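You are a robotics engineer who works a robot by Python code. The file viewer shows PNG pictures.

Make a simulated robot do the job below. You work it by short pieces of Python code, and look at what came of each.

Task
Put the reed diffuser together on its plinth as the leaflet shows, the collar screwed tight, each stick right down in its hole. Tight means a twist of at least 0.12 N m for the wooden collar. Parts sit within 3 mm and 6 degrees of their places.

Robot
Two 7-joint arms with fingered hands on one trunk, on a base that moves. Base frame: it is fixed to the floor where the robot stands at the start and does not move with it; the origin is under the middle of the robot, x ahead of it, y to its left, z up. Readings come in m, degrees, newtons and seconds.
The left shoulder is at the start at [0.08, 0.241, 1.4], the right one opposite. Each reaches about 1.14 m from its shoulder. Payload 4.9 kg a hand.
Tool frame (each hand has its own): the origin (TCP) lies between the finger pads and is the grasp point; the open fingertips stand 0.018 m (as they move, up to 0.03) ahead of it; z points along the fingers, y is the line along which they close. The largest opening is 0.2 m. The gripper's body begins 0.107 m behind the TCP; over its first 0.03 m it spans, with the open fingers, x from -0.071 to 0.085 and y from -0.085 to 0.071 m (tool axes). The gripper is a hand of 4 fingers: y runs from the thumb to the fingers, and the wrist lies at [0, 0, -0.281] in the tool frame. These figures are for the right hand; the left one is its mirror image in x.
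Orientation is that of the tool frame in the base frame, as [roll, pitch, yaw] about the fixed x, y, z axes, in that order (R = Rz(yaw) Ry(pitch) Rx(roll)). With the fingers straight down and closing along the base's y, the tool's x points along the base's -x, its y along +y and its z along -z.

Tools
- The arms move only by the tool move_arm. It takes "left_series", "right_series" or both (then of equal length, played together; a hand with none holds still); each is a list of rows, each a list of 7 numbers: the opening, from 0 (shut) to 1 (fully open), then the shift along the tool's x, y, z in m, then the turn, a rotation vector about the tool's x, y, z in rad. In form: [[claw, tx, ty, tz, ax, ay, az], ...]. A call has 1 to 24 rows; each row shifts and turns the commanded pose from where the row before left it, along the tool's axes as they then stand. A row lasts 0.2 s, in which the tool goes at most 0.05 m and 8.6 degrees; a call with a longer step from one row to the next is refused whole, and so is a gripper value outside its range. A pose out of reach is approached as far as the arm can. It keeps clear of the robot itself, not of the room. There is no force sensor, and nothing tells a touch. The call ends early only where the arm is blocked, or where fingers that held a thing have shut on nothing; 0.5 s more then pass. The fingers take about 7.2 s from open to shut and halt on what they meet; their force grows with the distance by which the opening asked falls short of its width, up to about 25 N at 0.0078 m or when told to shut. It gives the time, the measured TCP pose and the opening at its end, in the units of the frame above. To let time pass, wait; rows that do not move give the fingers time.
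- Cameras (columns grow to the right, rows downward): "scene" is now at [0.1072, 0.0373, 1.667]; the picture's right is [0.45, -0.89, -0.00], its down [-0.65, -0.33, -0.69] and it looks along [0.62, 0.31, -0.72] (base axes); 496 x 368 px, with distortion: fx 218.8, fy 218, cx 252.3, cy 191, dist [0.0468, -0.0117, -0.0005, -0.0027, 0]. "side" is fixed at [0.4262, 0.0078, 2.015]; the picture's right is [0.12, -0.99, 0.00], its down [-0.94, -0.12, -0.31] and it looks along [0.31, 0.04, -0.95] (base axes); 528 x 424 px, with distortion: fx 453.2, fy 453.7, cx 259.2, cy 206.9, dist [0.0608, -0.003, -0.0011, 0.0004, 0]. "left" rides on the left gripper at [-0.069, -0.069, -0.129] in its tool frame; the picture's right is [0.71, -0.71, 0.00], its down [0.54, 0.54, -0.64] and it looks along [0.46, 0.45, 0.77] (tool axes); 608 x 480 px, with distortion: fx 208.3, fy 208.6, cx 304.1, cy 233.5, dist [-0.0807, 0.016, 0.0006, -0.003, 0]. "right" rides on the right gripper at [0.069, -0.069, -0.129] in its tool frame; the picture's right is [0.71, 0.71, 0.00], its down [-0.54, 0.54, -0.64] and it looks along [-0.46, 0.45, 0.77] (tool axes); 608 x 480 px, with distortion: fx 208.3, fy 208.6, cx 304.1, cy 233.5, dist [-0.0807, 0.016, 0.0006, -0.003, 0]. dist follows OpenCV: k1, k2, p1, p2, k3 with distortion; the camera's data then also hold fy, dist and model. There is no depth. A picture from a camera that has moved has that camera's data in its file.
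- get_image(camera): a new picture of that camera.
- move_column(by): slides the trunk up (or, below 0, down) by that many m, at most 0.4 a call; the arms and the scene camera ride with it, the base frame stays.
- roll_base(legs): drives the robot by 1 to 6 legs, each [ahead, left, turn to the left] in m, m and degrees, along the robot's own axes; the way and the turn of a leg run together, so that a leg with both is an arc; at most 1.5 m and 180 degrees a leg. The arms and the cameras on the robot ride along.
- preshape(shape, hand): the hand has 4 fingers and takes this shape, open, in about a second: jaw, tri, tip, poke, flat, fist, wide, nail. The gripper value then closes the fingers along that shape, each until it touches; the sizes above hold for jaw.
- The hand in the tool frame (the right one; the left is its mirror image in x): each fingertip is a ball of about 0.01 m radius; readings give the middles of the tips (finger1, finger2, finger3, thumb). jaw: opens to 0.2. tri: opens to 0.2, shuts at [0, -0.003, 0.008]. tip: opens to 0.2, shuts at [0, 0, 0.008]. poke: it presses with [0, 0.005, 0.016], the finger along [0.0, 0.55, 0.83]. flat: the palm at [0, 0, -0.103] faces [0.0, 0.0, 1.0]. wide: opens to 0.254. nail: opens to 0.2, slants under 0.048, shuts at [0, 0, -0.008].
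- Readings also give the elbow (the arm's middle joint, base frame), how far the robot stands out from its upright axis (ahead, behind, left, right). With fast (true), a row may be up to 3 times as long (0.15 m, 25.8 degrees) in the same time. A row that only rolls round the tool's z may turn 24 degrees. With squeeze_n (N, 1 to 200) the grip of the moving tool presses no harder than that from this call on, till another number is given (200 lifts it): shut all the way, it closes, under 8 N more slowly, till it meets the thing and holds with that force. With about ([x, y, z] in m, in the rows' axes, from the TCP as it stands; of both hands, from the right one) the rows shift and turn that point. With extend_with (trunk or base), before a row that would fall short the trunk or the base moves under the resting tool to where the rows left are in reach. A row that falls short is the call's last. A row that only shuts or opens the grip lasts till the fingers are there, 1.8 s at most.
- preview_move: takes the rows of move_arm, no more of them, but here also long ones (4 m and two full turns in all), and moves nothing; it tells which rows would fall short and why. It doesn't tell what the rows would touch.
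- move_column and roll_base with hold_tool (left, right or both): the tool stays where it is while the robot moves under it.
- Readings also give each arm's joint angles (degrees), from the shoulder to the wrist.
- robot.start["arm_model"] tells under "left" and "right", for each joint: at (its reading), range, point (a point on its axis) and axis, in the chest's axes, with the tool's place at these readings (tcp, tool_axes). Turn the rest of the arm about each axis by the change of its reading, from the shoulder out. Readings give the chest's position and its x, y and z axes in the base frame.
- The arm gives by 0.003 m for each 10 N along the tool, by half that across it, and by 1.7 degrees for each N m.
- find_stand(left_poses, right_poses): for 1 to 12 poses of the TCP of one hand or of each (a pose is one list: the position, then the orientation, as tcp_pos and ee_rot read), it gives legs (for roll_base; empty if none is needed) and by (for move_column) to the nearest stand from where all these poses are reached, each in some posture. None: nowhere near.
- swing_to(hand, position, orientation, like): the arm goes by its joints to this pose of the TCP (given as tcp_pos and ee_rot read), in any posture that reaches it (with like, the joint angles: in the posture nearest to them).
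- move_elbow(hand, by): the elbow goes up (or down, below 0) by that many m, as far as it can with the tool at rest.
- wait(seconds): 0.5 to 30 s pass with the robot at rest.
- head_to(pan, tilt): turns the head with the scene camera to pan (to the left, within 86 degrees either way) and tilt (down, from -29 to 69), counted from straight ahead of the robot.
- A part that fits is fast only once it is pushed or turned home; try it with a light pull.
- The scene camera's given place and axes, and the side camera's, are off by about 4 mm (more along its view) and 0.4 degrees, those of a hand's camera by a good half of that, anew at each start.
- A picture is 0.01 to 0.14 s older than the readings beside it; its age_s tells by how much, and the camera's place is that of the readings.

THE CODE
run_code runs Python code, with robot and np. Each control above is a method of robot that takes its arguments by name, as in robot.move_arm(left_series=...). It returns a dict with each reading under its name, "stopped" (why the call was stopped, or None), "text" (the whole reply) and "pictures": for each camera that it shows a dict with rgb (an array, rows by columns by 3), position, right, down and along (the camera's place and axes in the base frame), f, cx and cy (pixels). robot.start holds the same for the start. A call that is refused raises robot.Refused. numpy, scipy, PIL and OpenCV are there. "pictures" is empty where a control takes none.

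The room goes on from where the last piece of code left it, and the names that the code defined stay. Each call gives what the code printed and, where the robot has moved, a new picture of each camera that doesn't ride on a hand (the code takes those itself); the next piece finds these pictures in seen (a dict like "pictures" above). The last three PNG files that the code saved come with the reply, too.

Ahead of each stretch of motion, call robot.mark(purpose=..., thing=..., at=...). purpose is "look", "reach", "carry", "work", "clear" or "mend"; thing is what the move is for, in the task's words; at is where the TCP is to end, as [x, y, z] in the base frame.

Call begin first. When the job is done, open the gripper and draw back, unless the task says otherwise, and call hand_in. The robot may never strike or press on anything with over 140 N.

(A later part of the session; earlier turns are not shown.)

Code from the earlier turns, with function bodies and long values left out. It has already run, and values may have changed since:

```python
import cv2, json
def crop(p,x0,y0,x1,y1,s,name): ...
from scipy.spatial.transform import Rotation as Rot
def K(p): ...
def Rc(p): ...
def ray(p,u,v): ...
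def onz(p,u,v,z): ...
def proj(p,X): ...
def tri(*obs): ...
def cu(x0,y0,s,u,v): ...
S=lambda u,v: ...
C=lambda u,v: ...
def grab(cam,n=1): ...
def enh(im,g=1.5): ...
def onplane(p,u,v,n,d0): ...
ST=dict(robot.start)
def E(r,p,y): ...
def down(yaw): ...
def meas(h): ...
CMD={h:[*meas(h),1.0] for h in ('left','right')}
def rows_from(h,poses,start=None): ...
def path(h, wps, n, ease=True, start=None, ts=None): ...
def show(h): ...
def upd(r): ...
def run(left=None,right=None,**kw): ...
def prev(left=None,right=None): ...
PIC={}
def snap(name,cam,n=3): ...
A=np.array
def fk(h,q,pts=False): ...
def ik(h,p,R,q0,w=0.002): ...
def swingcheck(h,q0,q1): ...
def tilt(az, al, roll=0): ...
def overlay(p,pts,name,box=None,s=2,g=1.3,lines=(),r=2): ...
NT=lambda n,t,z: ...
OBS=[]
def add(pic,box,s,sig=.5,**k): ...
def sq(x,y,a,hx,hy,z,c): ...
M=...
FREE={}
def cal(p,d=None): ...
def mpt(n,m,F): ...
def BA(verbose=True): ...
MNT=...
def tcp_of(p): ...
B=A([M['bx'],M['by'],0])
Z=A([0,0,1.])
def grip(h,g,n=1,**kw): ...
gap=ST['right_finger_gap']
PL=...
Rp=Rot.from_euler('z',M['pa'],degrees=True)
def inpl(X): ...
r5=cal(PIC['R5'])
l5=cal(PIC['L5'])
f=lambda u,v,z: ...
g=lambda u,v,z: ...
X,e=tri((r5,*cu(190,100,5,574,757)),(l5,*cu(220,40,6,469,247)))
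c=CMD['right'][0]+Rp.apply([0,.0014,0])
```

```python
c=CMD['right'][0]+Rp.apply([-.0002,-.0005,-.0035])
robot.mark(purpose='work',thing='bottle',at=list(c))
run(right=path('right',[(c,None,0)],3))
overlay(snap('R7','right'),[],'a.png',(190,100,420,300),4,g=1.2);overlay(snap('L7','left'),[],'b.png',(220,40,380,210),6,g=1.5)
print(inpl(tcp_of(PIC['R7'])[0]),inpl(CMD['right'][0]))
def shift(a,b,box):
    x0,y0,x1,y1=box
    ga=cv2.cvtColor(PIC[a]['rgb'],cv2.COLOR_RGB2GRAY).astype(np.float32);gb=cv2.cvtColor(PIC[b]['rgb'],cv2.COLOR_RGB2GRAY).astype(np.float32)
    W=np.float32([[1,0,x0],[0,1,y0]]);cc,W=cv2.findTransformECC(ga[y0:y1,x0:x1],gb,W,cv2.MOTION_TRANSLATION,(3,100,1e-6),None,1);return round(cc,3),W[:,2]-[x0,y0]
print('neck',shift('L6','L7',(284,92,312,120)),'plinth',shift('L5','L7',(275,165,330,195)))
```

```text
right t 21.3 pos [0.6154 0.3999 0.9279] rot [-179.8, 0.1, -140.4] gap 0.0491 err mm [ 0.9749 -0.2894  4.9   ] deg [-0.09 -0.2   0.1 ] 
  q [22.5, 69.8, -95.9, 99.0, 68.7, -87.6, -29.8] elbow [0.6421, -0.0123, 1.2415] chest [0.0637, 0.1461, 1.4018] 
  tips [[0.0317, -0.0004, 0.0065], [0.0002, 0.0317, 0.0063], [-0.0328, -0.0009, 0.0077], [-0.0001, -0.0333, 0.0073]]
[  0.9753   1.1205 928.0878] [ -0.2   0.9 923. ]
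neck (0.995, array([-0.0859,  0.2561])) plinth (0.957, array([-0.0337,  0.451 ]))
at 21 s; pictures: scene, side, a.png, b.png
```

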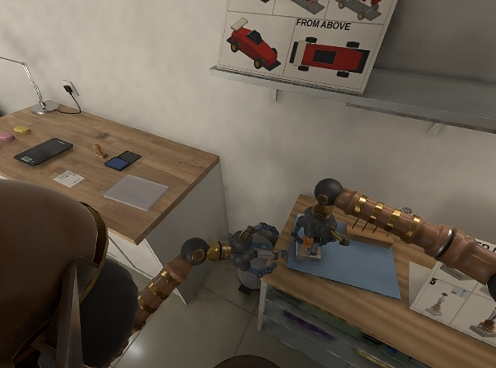

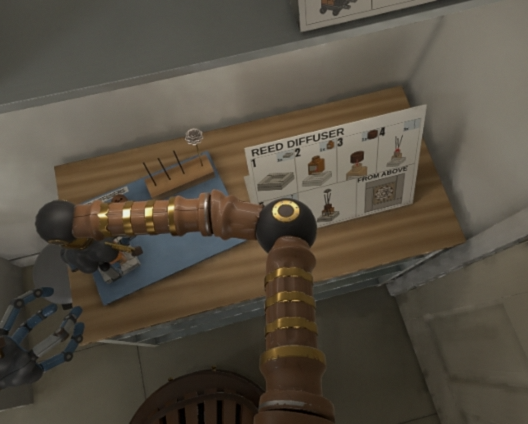

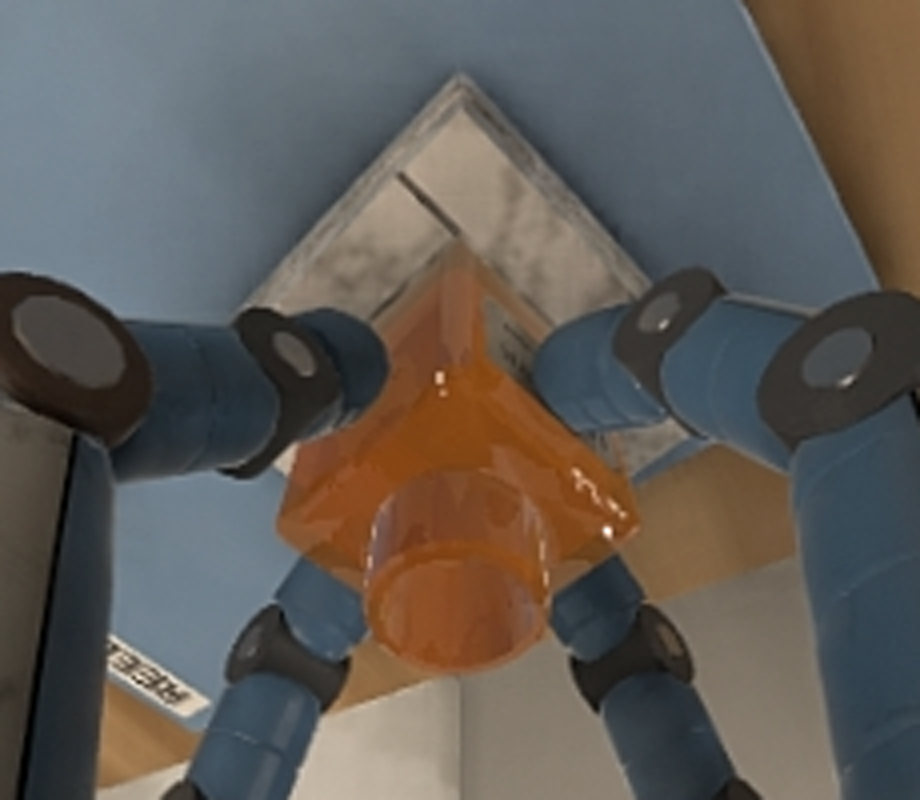

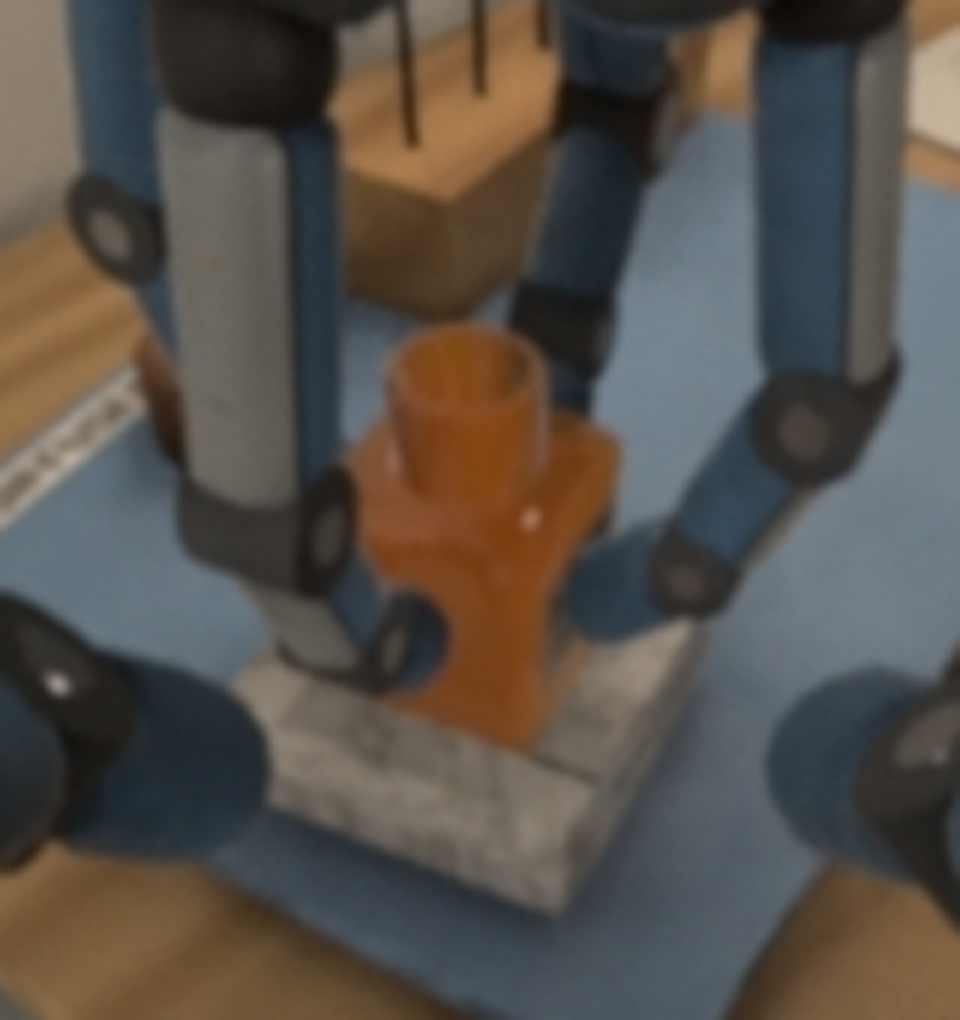

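```python
CO=FREE['col']*[1,1,0]
c=CMD['right'][0].copy();c[2]=0
BC=tcp_of(PIC['R6'])[0]*[1,1,0]; BCcmd=c.copy()
p1=[(c+.927*Z,CMD['right'][1],.28),(c+.928*Z,CMD['right'][1],.31),(c+.928*Z,CMD['right'][1],.34)]+path('right',[(c+.975*Z,down(224),.34)],4,start=(c+.928*Z,CMD['right'][1],.34))
p2=path('right',[(c+A([.02,.003,1.0]),down(245),.34),(CO+A([-.03,0,.985]),down(318),.31),(CO+.925*Z,down(332),.3)],17,start=p1[-1])
r=prev(right=p1+p2)
if 'fall short' not in r['text']:
    robot.mark(purpose='clear',thing='bottle',at=list(p1[-1][0]))
    run(right=p1)
    robot.mark(purpose='reach',thing='wooden collar',at=list(CO+.886*Z))
    run(right=p2)
    overlay(snap('R8','right'),[],'a.png',(150,60,460,330),4,g=1.2);overlay(snap('L8','left'),[],'b.png',(200,20,380,210),6,g=1.5);snap('S8','side')
    print(tcp_of(PIC['R8'])[0])
```

```text
every row is in reach
right fingertips at the last pose, as now bent (base frame): [[0.79, 0.405, 0.919], [0.746, 0.392, 0.919], [0.733, 0.436, 0.918], [0.778, 0.45, 0.918]]
right t 23.7 pos [0.6129 0.3991 0.9767] rot [-180.0, 0.1, -136.2] gap 0.0683 err mm [-1.5251 -1.0894  1.7   ] deg [ 0.07 -0.07 -0.2 ] 
  q [22.7, 73.2, -93.1, 101.9, 72.6, -90.4, -32.4] elbow [0.6501, -0.0177, 1.2674] chest [0.0637, 0.1477, 1.3988] 
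  tips [[0.044, 0.0005, 0.0077], [0.0009, 0.044, 0.0073], [-0.0433, 0.0001, 0.0079], [-0.0002, -0.0434, 0.0081]]
right t 27.6 pos [0.7613 0.4194 0.9284] rot [-179.8, 0.2, -28.2] gap 0.0596 err mm [ 0.2951 -1.3293  3.4   ] deg [ 0.27  0.08 -0.2 ] 
  q [17.5, 77.8, -98.5, 75.2, 80.1, -78.4, -160.5] elbow [0.6535, 0.0207, 1.2957] chest [0.065, 0.1489, 1.398] 
  tips [[0.0404, -0.0008, 0.0084], [0.0004, 0.0398, 0.0094], [-0.0401, 0.0001, 0.0081], [0.0, -0.0394, 0.0089]]
[0.7606 0.4194 0.928 ]
at 28 s; pictures: scene, side, a.png, b.png
```

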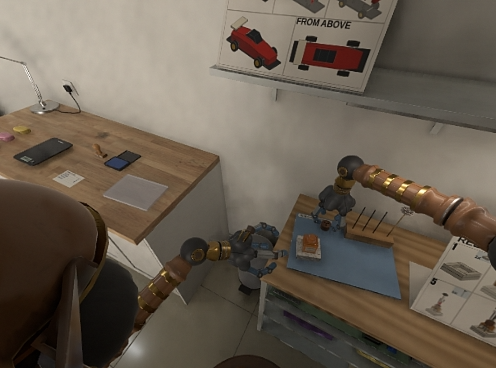

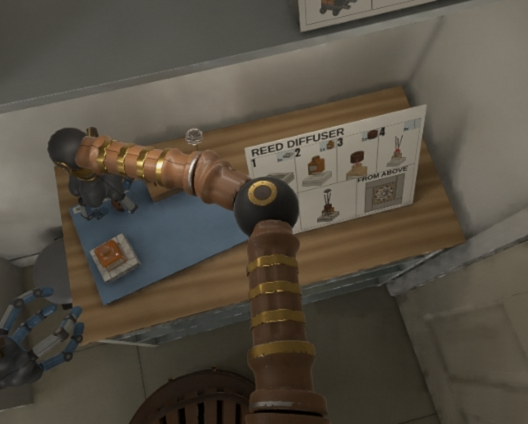

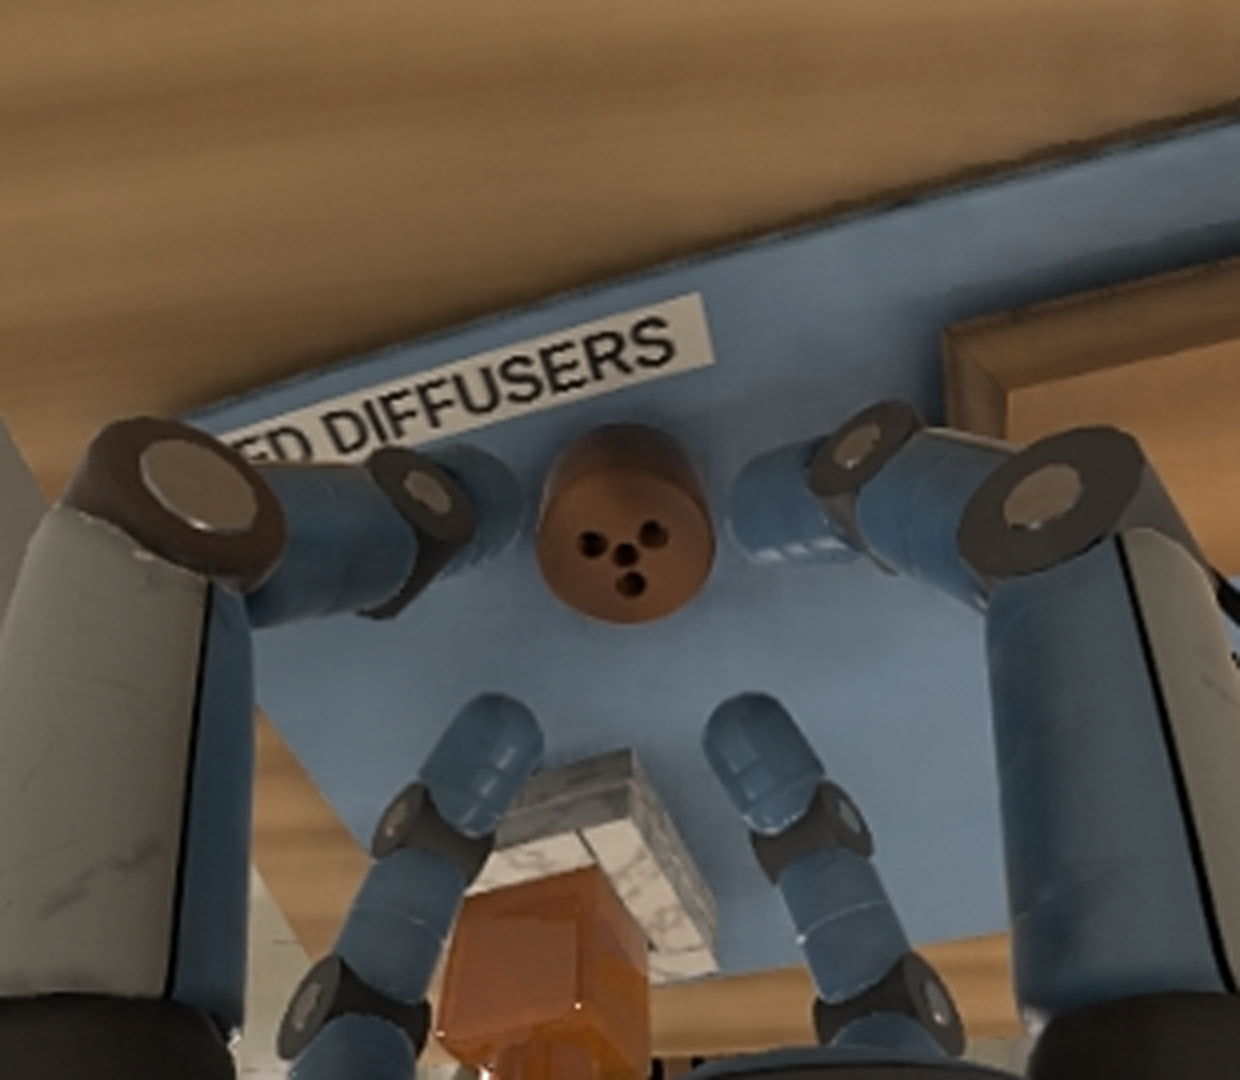

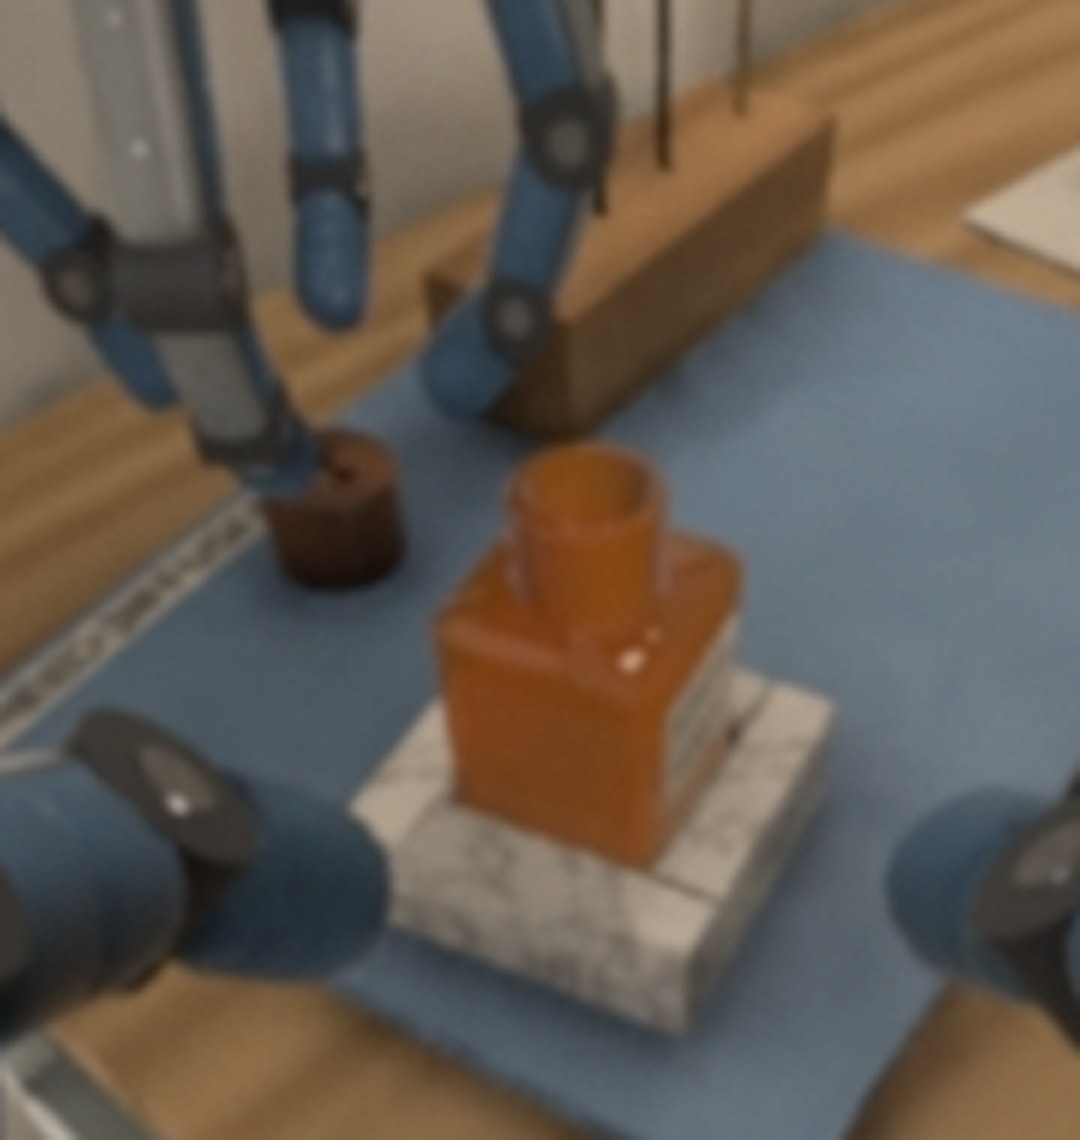

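```python
add('R8',(150,60),4,.4,col=(625,553))
add('R8',(150,60),4,.7,pbBR=(632,748),ptBR=(622,818),ptFR=(718,972))
add('R5',(190,100),5,.5,ptFR=(584,110),pkFR=(580,266),pbFR=(583,77))
add('R3',(150,60),4,.5,col=(780,974),r2b=(475,952),ptBR=(978,833))
OBS[:]=[o for o in OBS if (o[0],o[1]) not in [('L2','ptBL'),('R1','pkFR')]]
BA()
r8=cal(PIC['R8']);zc=FREE['col'][2]
h=lambda u,v:onz(r8,*cu(150,60,4,u,v),zc)
c0=h(625,553);print(c0)
for uv in [(592,544),(654,535),(631,584),(537,548),(716,545),(627,624)]:
    d=h(*uv)-c0;print(d*1e3,np.linalg.norm(d)*1e3,np.degrees(np.arctan2(d[1],d[0])))
overlay(PIC['R8'],[],'a.png',(280,163,335,220),18,g=2.2)
```

```text
{'mx': 0.7233, 'my': 0.3142, 'ma': 32.5154, 'mhx': 0.1382, 'mhy': 0.1979, 'mz': 0.8613, 'px': 0.616, 'py': 0.399, 'pa': 39.3987, 'ph': 0.0445, 'pk': 0.026, 'pz': 0.8915, 'pf': 0.8798, 'bx': 0.7058, 'by': 0.2685, 'ba': 4.7614, 'bh': 0.0243, 'bz': 0.9221, 'bnz': 0.9422}
{'r2b': array([0.8334, 0.2991, 0.9039]), 'flb': array([0.8841, 0.2202, 0.9024]), 'tabBL': array([0.8519, 0.6325, 0.8467]), 'r3b': array([0.8558, 0.2641, 0.9024]), 'tabFR': array([ 0.7833, -0.4928,  0.841 ]), 'leafTR': array([ 1.0092, -0.2935,  1.1086]), 'col': array([0.762 , 0.4195, 0.889 ]), 'tabFL': array([0.3999, 0.4505, 0.8407]), 'r3t': array([0.8568, 0.2672, 1.0361]), 'r2t': array([0.8362, 0.3006, 1.0345]), 'leafBL': array([0.7104, 0.0393, 0.8523]), 'r1t': array([0.8193, 0.3319, 1.0355]), 'r1b': array([0.8137, 0.3315, 0.9026]), 'flt': array([0.8916, 0.2222, 1.0577]), 'leafBR': array([ 0.8667, -0.3499,  0.8537]), 'leafTL': array([0.851 , 0.0953, 1.1105])}
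side [-1.8936 -0.2076  2.1606] [-0.0316 -0.0153 -0.2815]
scene [ 3.9964 -1.2685 -3.9263] [ 0.2639  0.3212 -0.2641]
left [0.2872 0.6809 0.5894] [-0.1027  0.066   0.0722]
right [-1.0938 -1.3471 -1.9191] [-0.0012  0.0461 -0.123 ]
rms 3.7469695865352546 [('C2', 'ptFL', array([1.5, 0.3])), ('L2', 'ptBR', array([-0. ,  1.4])), ('L2', 'matFR', array([ 0.8, -1.5])), ('R1', 'matFR', array([0. , 1.6])), ('R2', 'r2b', array([1.1, 0.8])), ('R3', 'r2b', array([-31.1,  -4.8])), ('left0', 'matFL', array([-2.3, -0.1])), ('scene0', 'ptBL', array([0.1, 1.4]))]
[0.7622 0.4194 0.889 ]
[0.0386 7.9435 0.    ] 7.94362385314672 89.72193440752463
[ 6.4409 -4.9392  0.    ] 8.116671126594227 -37.48283799178182
[-7.6408 -3.8442  0.    ] 8.553350465500746 -153.29229256776318
[-4.6706 19.7941  0.    ] 20.33766889863307 103.27671479110883
[  8.2111 -19.3954   0.    ] 21.06191804967745 -67.05462988452817
[-18.978   -6.3594   0.    ] 20.015113531915443 -161.47428856908513
at 28 s; pictures: a.png
```

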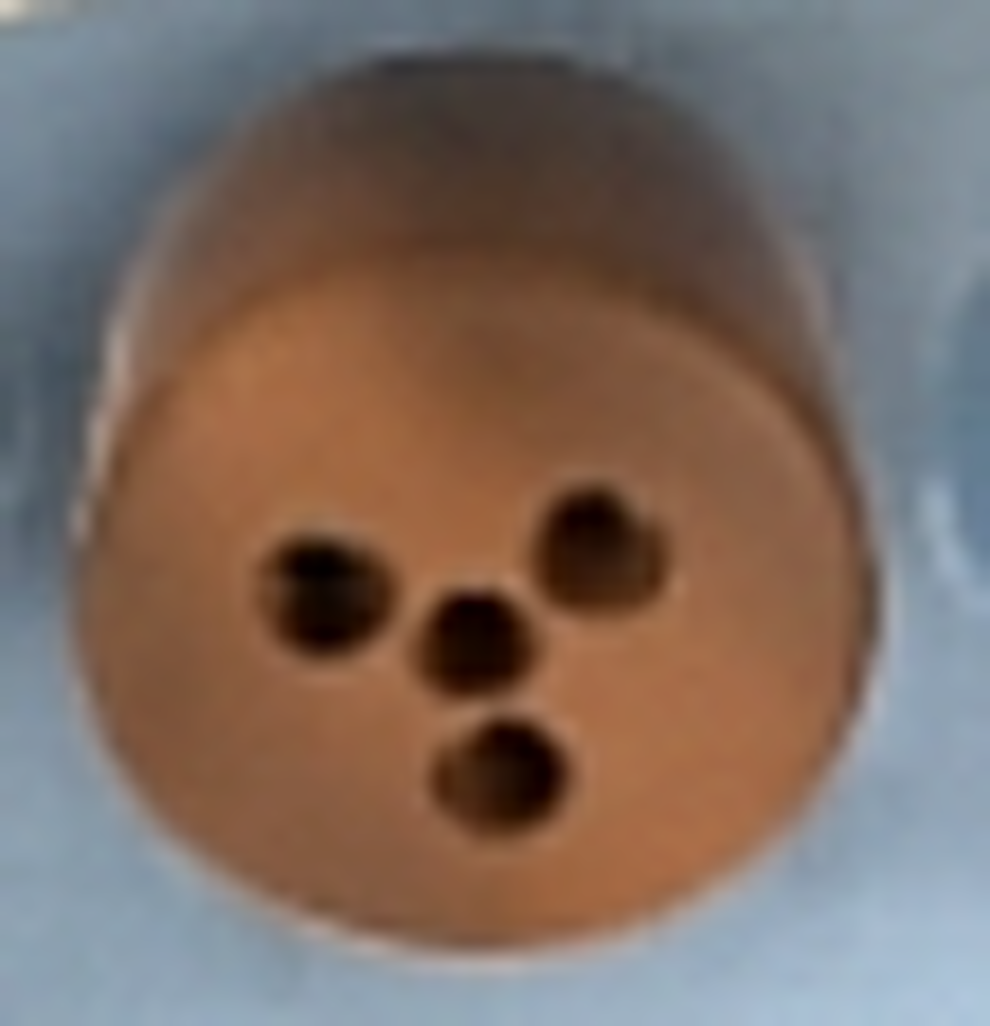

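```python
OBS[:]=[(o[0],'r1b',*o[2:]) if (o[0],o[1])==('R3','r2b') else o for o in OBS];BA(False)
c=A([.762,.4208,0])
run(right=path('right',[(c+.885*Z,None,.26)],5))
grip('right',0,1,squeeze_n=10)
snap('R9','right');print(tcp_of(PIC['R9'])[0])
if .034<ST['right_finger_gap']<.044:
    N=A([.6150,.4005,0])
    robot.mark(purpose='carry',thing='wooden collar',at=list(N+.97*Z))
    run(right=path('right',[(c+A([-.012,0,.96]),None,0),(N+A([.06,.008,1.003]),down(345),0),(N+A([.004,0,1.001]),down(350),0),(N+.989*Z,down(350),0)],16))
    overlay(snap('R10','right'),[],'a.png',(190,70,420,290),5,g=1.4);overlay(snap('L10','left'),[],'b.png',(220,20,380,190),6,g=1.5)
    print(tcp_of(PIC['R10'])[0])
```

```text
right t 29.0 pos [0.7631 0.4187 0.8852] rot [-179.8, 0.1, -28.3] gap 0.0532 err mm [ 1.1 -2.1  0.2] deg [ 0.22 -0.01 -0.3 ] 
  q [16.6, 74.6, -99.4, 71.8, 77.8, -76.1, -162.0] elbow [0.6494, 0.023, 1.2742] chest [0.065, 0.149, 1.398] 
  tips [[0.0354, 0.0002, 0.0078], [0.0009, 0.0357, 0.0076], [-0.0345, -0.0003, 0.0081], [0.0003, -0.0365, 0.0075]]
right t 30.4 pos [0.7631 0.4187 0.8853] rot [-179.7, 0.1, -28.3] gap 0.0379 err mm [ 1.1 -2.1  0.3] deg [ 0.31 -0.05 -0.3 ] 
  q [16.6, 74.6, -99.4, 71.9, 77.8, -76.1, -162.0] elbow [0.6494, 0.023, 1.2742] chest [0.0651, 0.149, 1.398] 
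  tips [[0.0277, -0.0001, 0.0079], [0.0004, 0.0278, 0.007], [-0.0282, 0.0005, 0.0077], [0.0005, -0.0272, 0.0084]]
[0.7647 0.4188 0.8864]
right t 33.9 pos [0.6167 0.3995 0.9885] rot [-179.9, -0.1, -10.0] gap 0.0379 err mm [ 1.7 -1.  -0.5] deg [ 0.08 -0.12  0.  ] 
  q [22.1, 81.3, -98.5, 102.2, 79.3, -83.5, -156.8] elbow [0.6678, -0.0131, 1.3261] chest [0.0648, 0.1488, 1.3979] 
  tips [[0.0277, -0.0001, 0.0079], [-0.0013, 0.0282, 0.0076], [-0.0282, 0.0005, 0.0077], [0.0005, -0.0272, 0.0084]]
[0.6182 0.4022 0.9894]
at 34 s; pictures: scene, side, a.png, b.png
```

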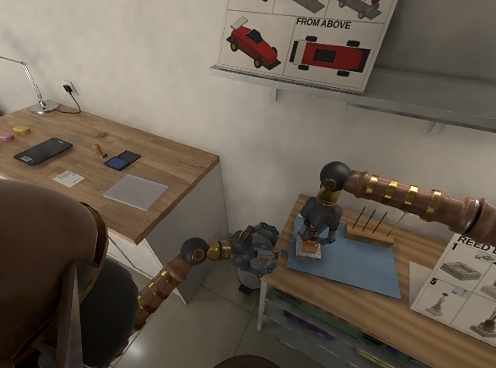

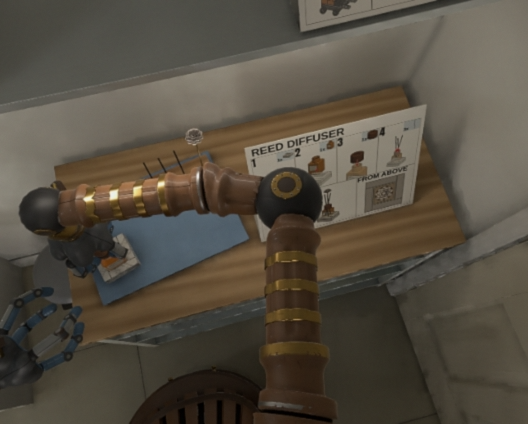

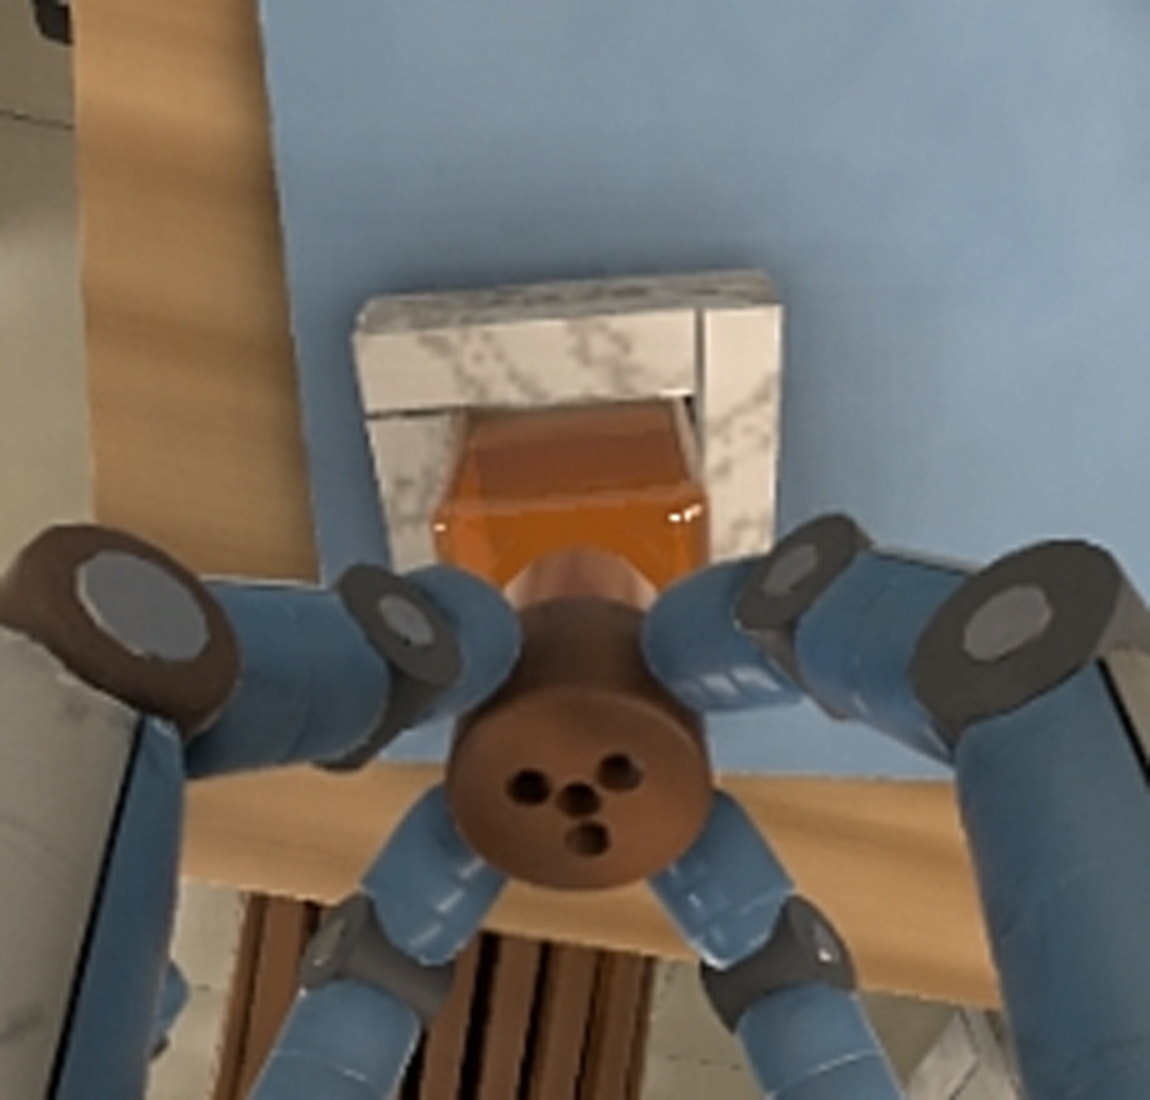

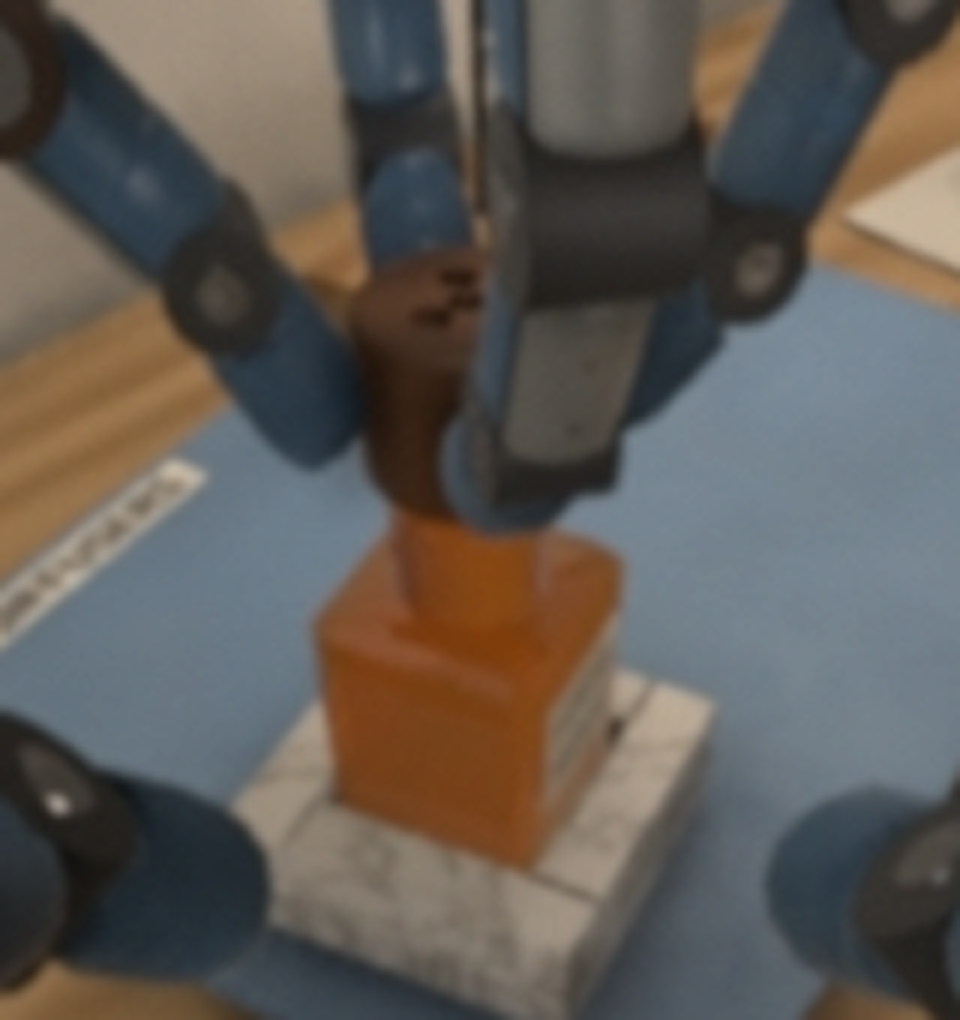

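```python
r=cal(PIC['R10']);l=cal(PIC['L10'])
f=lambda u,v,z:inpl(onz(r,*cu(190,70,5,u,v),z))
print('plinth',f(354,335,.8915),f(783,305,.8915),'pocket',f(449,409,.8915),f(697,396,.8915))
print('bottle shoulder',f(432,525,.935),f(709,505,.935),'neck',f(503,592,.938),f(657,590,.938),f(578,548,.938))
zt=.889+.989-.8858
print('collar',f(578,800,zt),f(446,785,zt),f(713,785,zt),f(580,890,zt),f(580,686,zt),f(580,597,zt-.028))
def lat(p,u,v,X):
    o,d=ray(p,u,v);n=np.cross(Z,d);n/=np.linalg.norm(n);return -float((X-o)@n)*1e3,n
Nn=A([.616,.4,.95])
print('L neck',lat(l,*cu(200,20,6,507,490),Nn),lat(l,*cu(200,20,6,667,490),Nn))
print('L collar',lat(l,*cu(220,20,6,349,320),Nn),lat(l,*cu(220,20,6,364,450),Nn))
print('neck top',inpl(onz(l,*cu(200,20,6,587,487),.96)), 'hole',inpl(onz(l,*cu(220,20,6,455,297),zt)))
print([PIC[n]['position'] for n in('L2','L3','L5','L8','L10')])
```

```text
plinth [ 48.0257  43.4547 891.5   ] [ 47.4543 -45.6384 891.5   ] pocket [ 31.0127  25.9619 891.5   ] [ 29.8913 -27.7389 891.5   ]
bottle shoulder [ 23.4416  26.0416 935.    ] [ 23.5935 -25.9104 935.    ] neck [ 10.0522  14.0303 938.    ] [  8.3126 -15.6034 938.    ] [ 18.097   -1.0744 938.    ]
collar [  1.1299   0.2115 992.2   ] [  5.6108  20.4152 992.2   ] [  2.5725 -20.9233 992.2   ] [-18.2914   1.3027 992.2   ] [ 22.088   -1.6317 992.2   ] [ 21.6114  -1.6522 964.2   ]
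L neck (14.042039860390986, array([ 0.334 ,  0.9426, -0.    ])) (-16.669262971867038, array([ 0.4537,  0.8912, -0.    ]))
L collar (17.99138344653806, array([ 0.3182,  0.948 , -0.    ])) (17.654451639802232, array([ 0.3195,  0.9476, -0.    ]))
neck top [  0.7025  -2.7082 960.    ] hole [  3.601   -5.9432 992.2   ]
[array([0.3998, 0.4916, 1.1088]), array([0.3993, 0.4919, 1.1092]), array([0.3991, 0.492 , 1.1095]), array([0.3989, 0.4919, 1.1097]), array([0.3992, 0.492 , 1.1095])]
at 34 s; pictures: none, as the robot has not moved
```

```python
N=N+Rp.apply([.0012,-.0002,0])
run(right=path('right',[(N+.9865*Z,None,0),(N+.977*Z,None,0)],5))
if ST['right_tcp_pos'][2]-CMD['right'][0][2]<.0025:
    run(right=path('right',[(N+.970*Z,None,0)],3))
overlay(snap('R11','right'),[],'a.png',(190,70,420,290),5,g=1.4);overlay(snap('L11','left'),[],'b.png',(220,20,380,190),6,g=1.5)
print(tcp_of(PIC['R11'])[0]); print('collar in hand',shift('R10','R11',(288,215,324,245)))
```

```text
right t 35.2 pos [0.6168 0.4003 0.9778] rot [-179.8, -0.1, -10.1] gap 0.0377 err mm [ 0.7464 -0.8083  0.8   ] deg [ 0.18 -0.13 -0.1 ] 
  q [21.9, 81.0, -99.6, 101.6, 78.9, -82.3, -157.0] elbow [0.6659, -0.0086, 1.3217] chest [0.0643, 0.1478, 1.3984] 
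  tips [[0.0277, -0.0001, 0.0079], [-0.0013, 0.0282, 0.0076], [-0.0282, 0.0005, 0.0077], [0.0005, -0.0272, 0.0084]]
right t 36.2 pos [0.6167 0.4001 0.972 ] rot [-179.9, -0.1, -10.1] gap 0.0378 err mm [ 0.6464 -1.0083  2.    ] deg [ 0.08 -0.12 -0.1 ] 
  q [21.8, 80.4, -100.0, 101.2, 78.4, -82.0, -157.1] elbow [0.6635, -0.0061, 1.3177] chest [0.0643, 0.1477, 1.3984] 
  tips [[0.0269, 0.001, 0.007], [0.0, 0.0283, 0.0074], [-0.0282, 0.0005, 0.0077], [0.0005, -0.0272, 0.0084]]
[0.6173 0.3997 0.9714]
collar in hand (0.989, array([-0.064 ,  0.1435]))
at 36 s; pictures: scene, side, a.png, b.png
```

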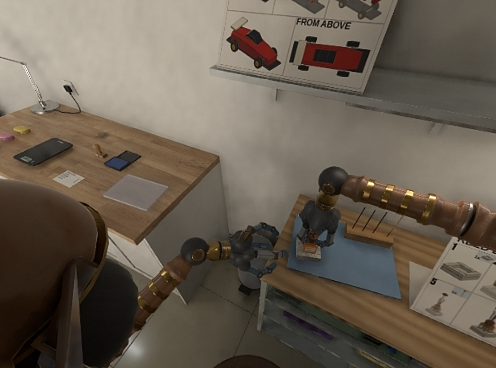

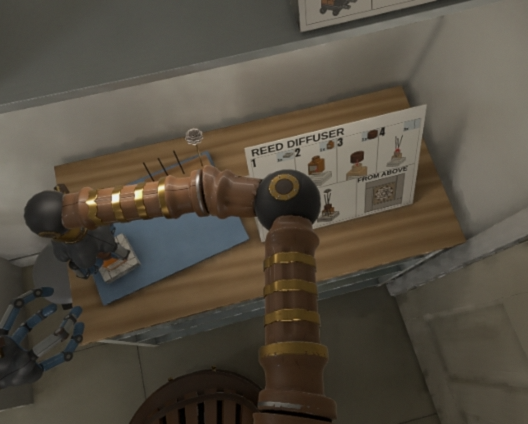

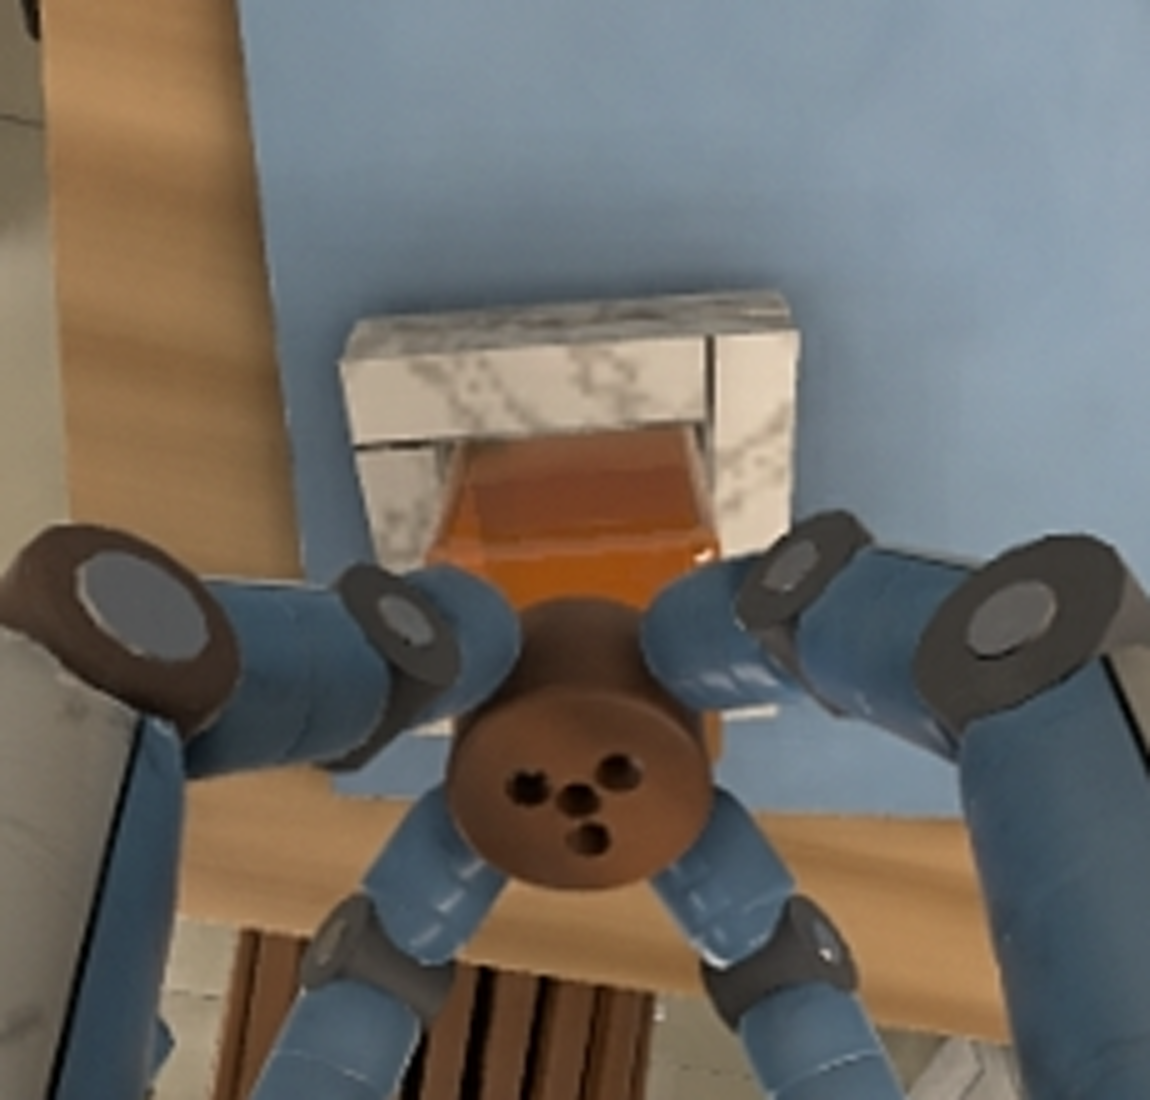

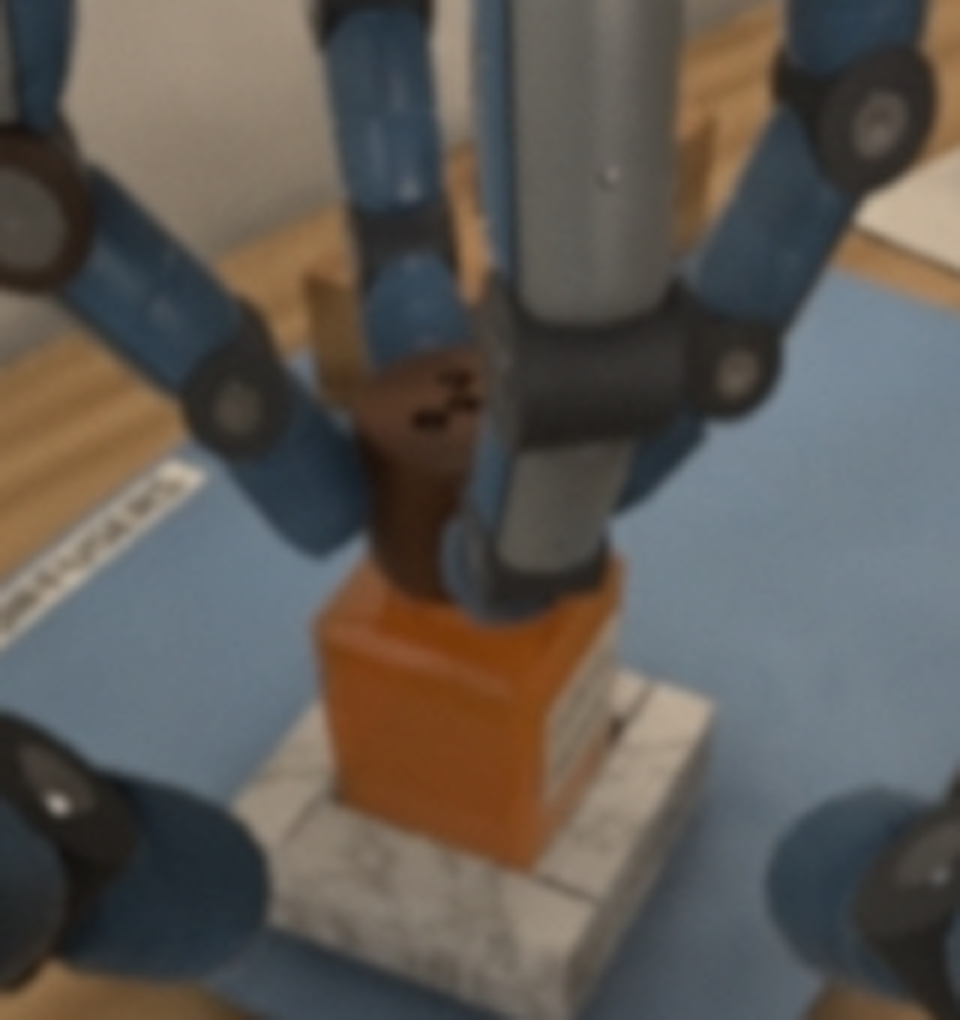

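```python
from scipy.ndimage import map_coordinates
def toolcam(p):
    o,m=MNT[p['cam']];q=dict(p);q['position']=o;q['right'],q['down'],q['along']=m.T;return cal(q)
def samp(p,X,ch=None):
    uv=proj(p,X);im=p['rgb'].astype(float);im=im.mean(2) if ch is None else im[...,ch]
    return map_coordinates(im,[uv[:,1],uv[:,0]],order=1,mode='nearest')
def collar_phase(p,c):
    a=np.radians(np.arange(0,360,3));v=samp(p,c+.0082*np.c_[np.cos(a),np.sin(a),0*a],0)
    return np.degrees(np.angle((-(v-v.mean())*np.exp(3j*a)).sum()))/3
cH=onz(toolcam(PIC['R11']),*cu(190,70,5,578,800),-.0032);print(cH)
ph0=collar_phase(toolcam(PIC['R11']),cH);print(ph0)
yaw=350.;zc=.970;k=11
def stroke(dy,dz,n,**kw):
    global yaw,zc,k
    yaw-=dy;zc-=dz;k+=1
    run(right=path('right',[(N+zc*Z,down(yaw),0)],n,ease=False),**kw)
    snap(f'R{k}','right',1);snap(f'L{k}','left',1)
    slip=(collar_phase(toolcam(PIC[f'R{k}']),cH)-ph0+60)%120-60
    try: s=shift('L11',f'L{k}',(296,188,330,216))
    except Exception as e: s=(0,A([9,9]))
    print('>>',k,'yaw',yaw,'slip',round(slip,1),'plinth',s,'cam z',tcp_of(PIC[f'R{k}'])[0])
    return abs(slip)<4 and np.linalg.norm(s[1])<1.2
robot.mark(purpose='work',thing='wooden collar',at=list(N+.965*Z))
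if stroke(45,.0018,3,squeeze_n=6): stroke(45,.0005,3)
overlay(PIC[f'R{k}'],[],'a.png',(190,70,420,290),5,g=1.4);overlay(PIC[f'L{k}'],[],'b.png',(220,50,380,220),6,g=1.5)
```

```text
[-0.0017  0.0018 -0.0032]
1.7013545012422562
right t 37.3 pos [0.6173 0.3993 0.9709] rot [180.0, 0.1, -55.4] gap 0.0383 err mm [ 1.2464 -1.8083  2.7   ] deg [ 0.08  0.06 -0.4 ] 
  q [22.3, 76.9, -97.1, 101.2, 75.6, -85.6, -112.8] elbow [0.661, -0.0144, 1.2924] chest [0.064, 0.1471, 1.4003] 
  tips [[0.0282, 0.0004, 0.0078], [-0.0001, 0.0291, 0.0079], [-0.0282, 0.0005, 0.0077], [0.0005, -0.0272, 0.0084]]
>> 12 yaw 305.0 slip -1.3 plinth (0.964, array([-0.2036, -0.2071])) cam z [0.6186 0.4009 0.9711]
right t 38.4 pos [0.6171 0.3991 0.9706] rot [179.9, -0.2, -100.3] gap 0.0384 err mm [ 1.0464 -2.0083  2.9   ] deg [-0.18  0.13 -0.3 ] 
  q [22.6, 73.5, -94.1, 101.0, 73.0, -89.3, -68.8] elbow [0.6533, -0.0124, 1.2718] chest [0.0639, 0.1471, 1.4003] 
  tips [[0.0282, 0.0004, 0.0078], [-0.0001, 0.0291, 0.0079], [-0.0282, 0.0005, 0.0077], [0.0005, -0.0272, 0.0084]]
>> 13 yaw 260.0 slip -2.4 plinth (0.993, array([0.1758, 0.2581])) cam z [0.6176 0.3992 0.9705]
at 38 s; pictures: scene, side, a.png, b.png
```

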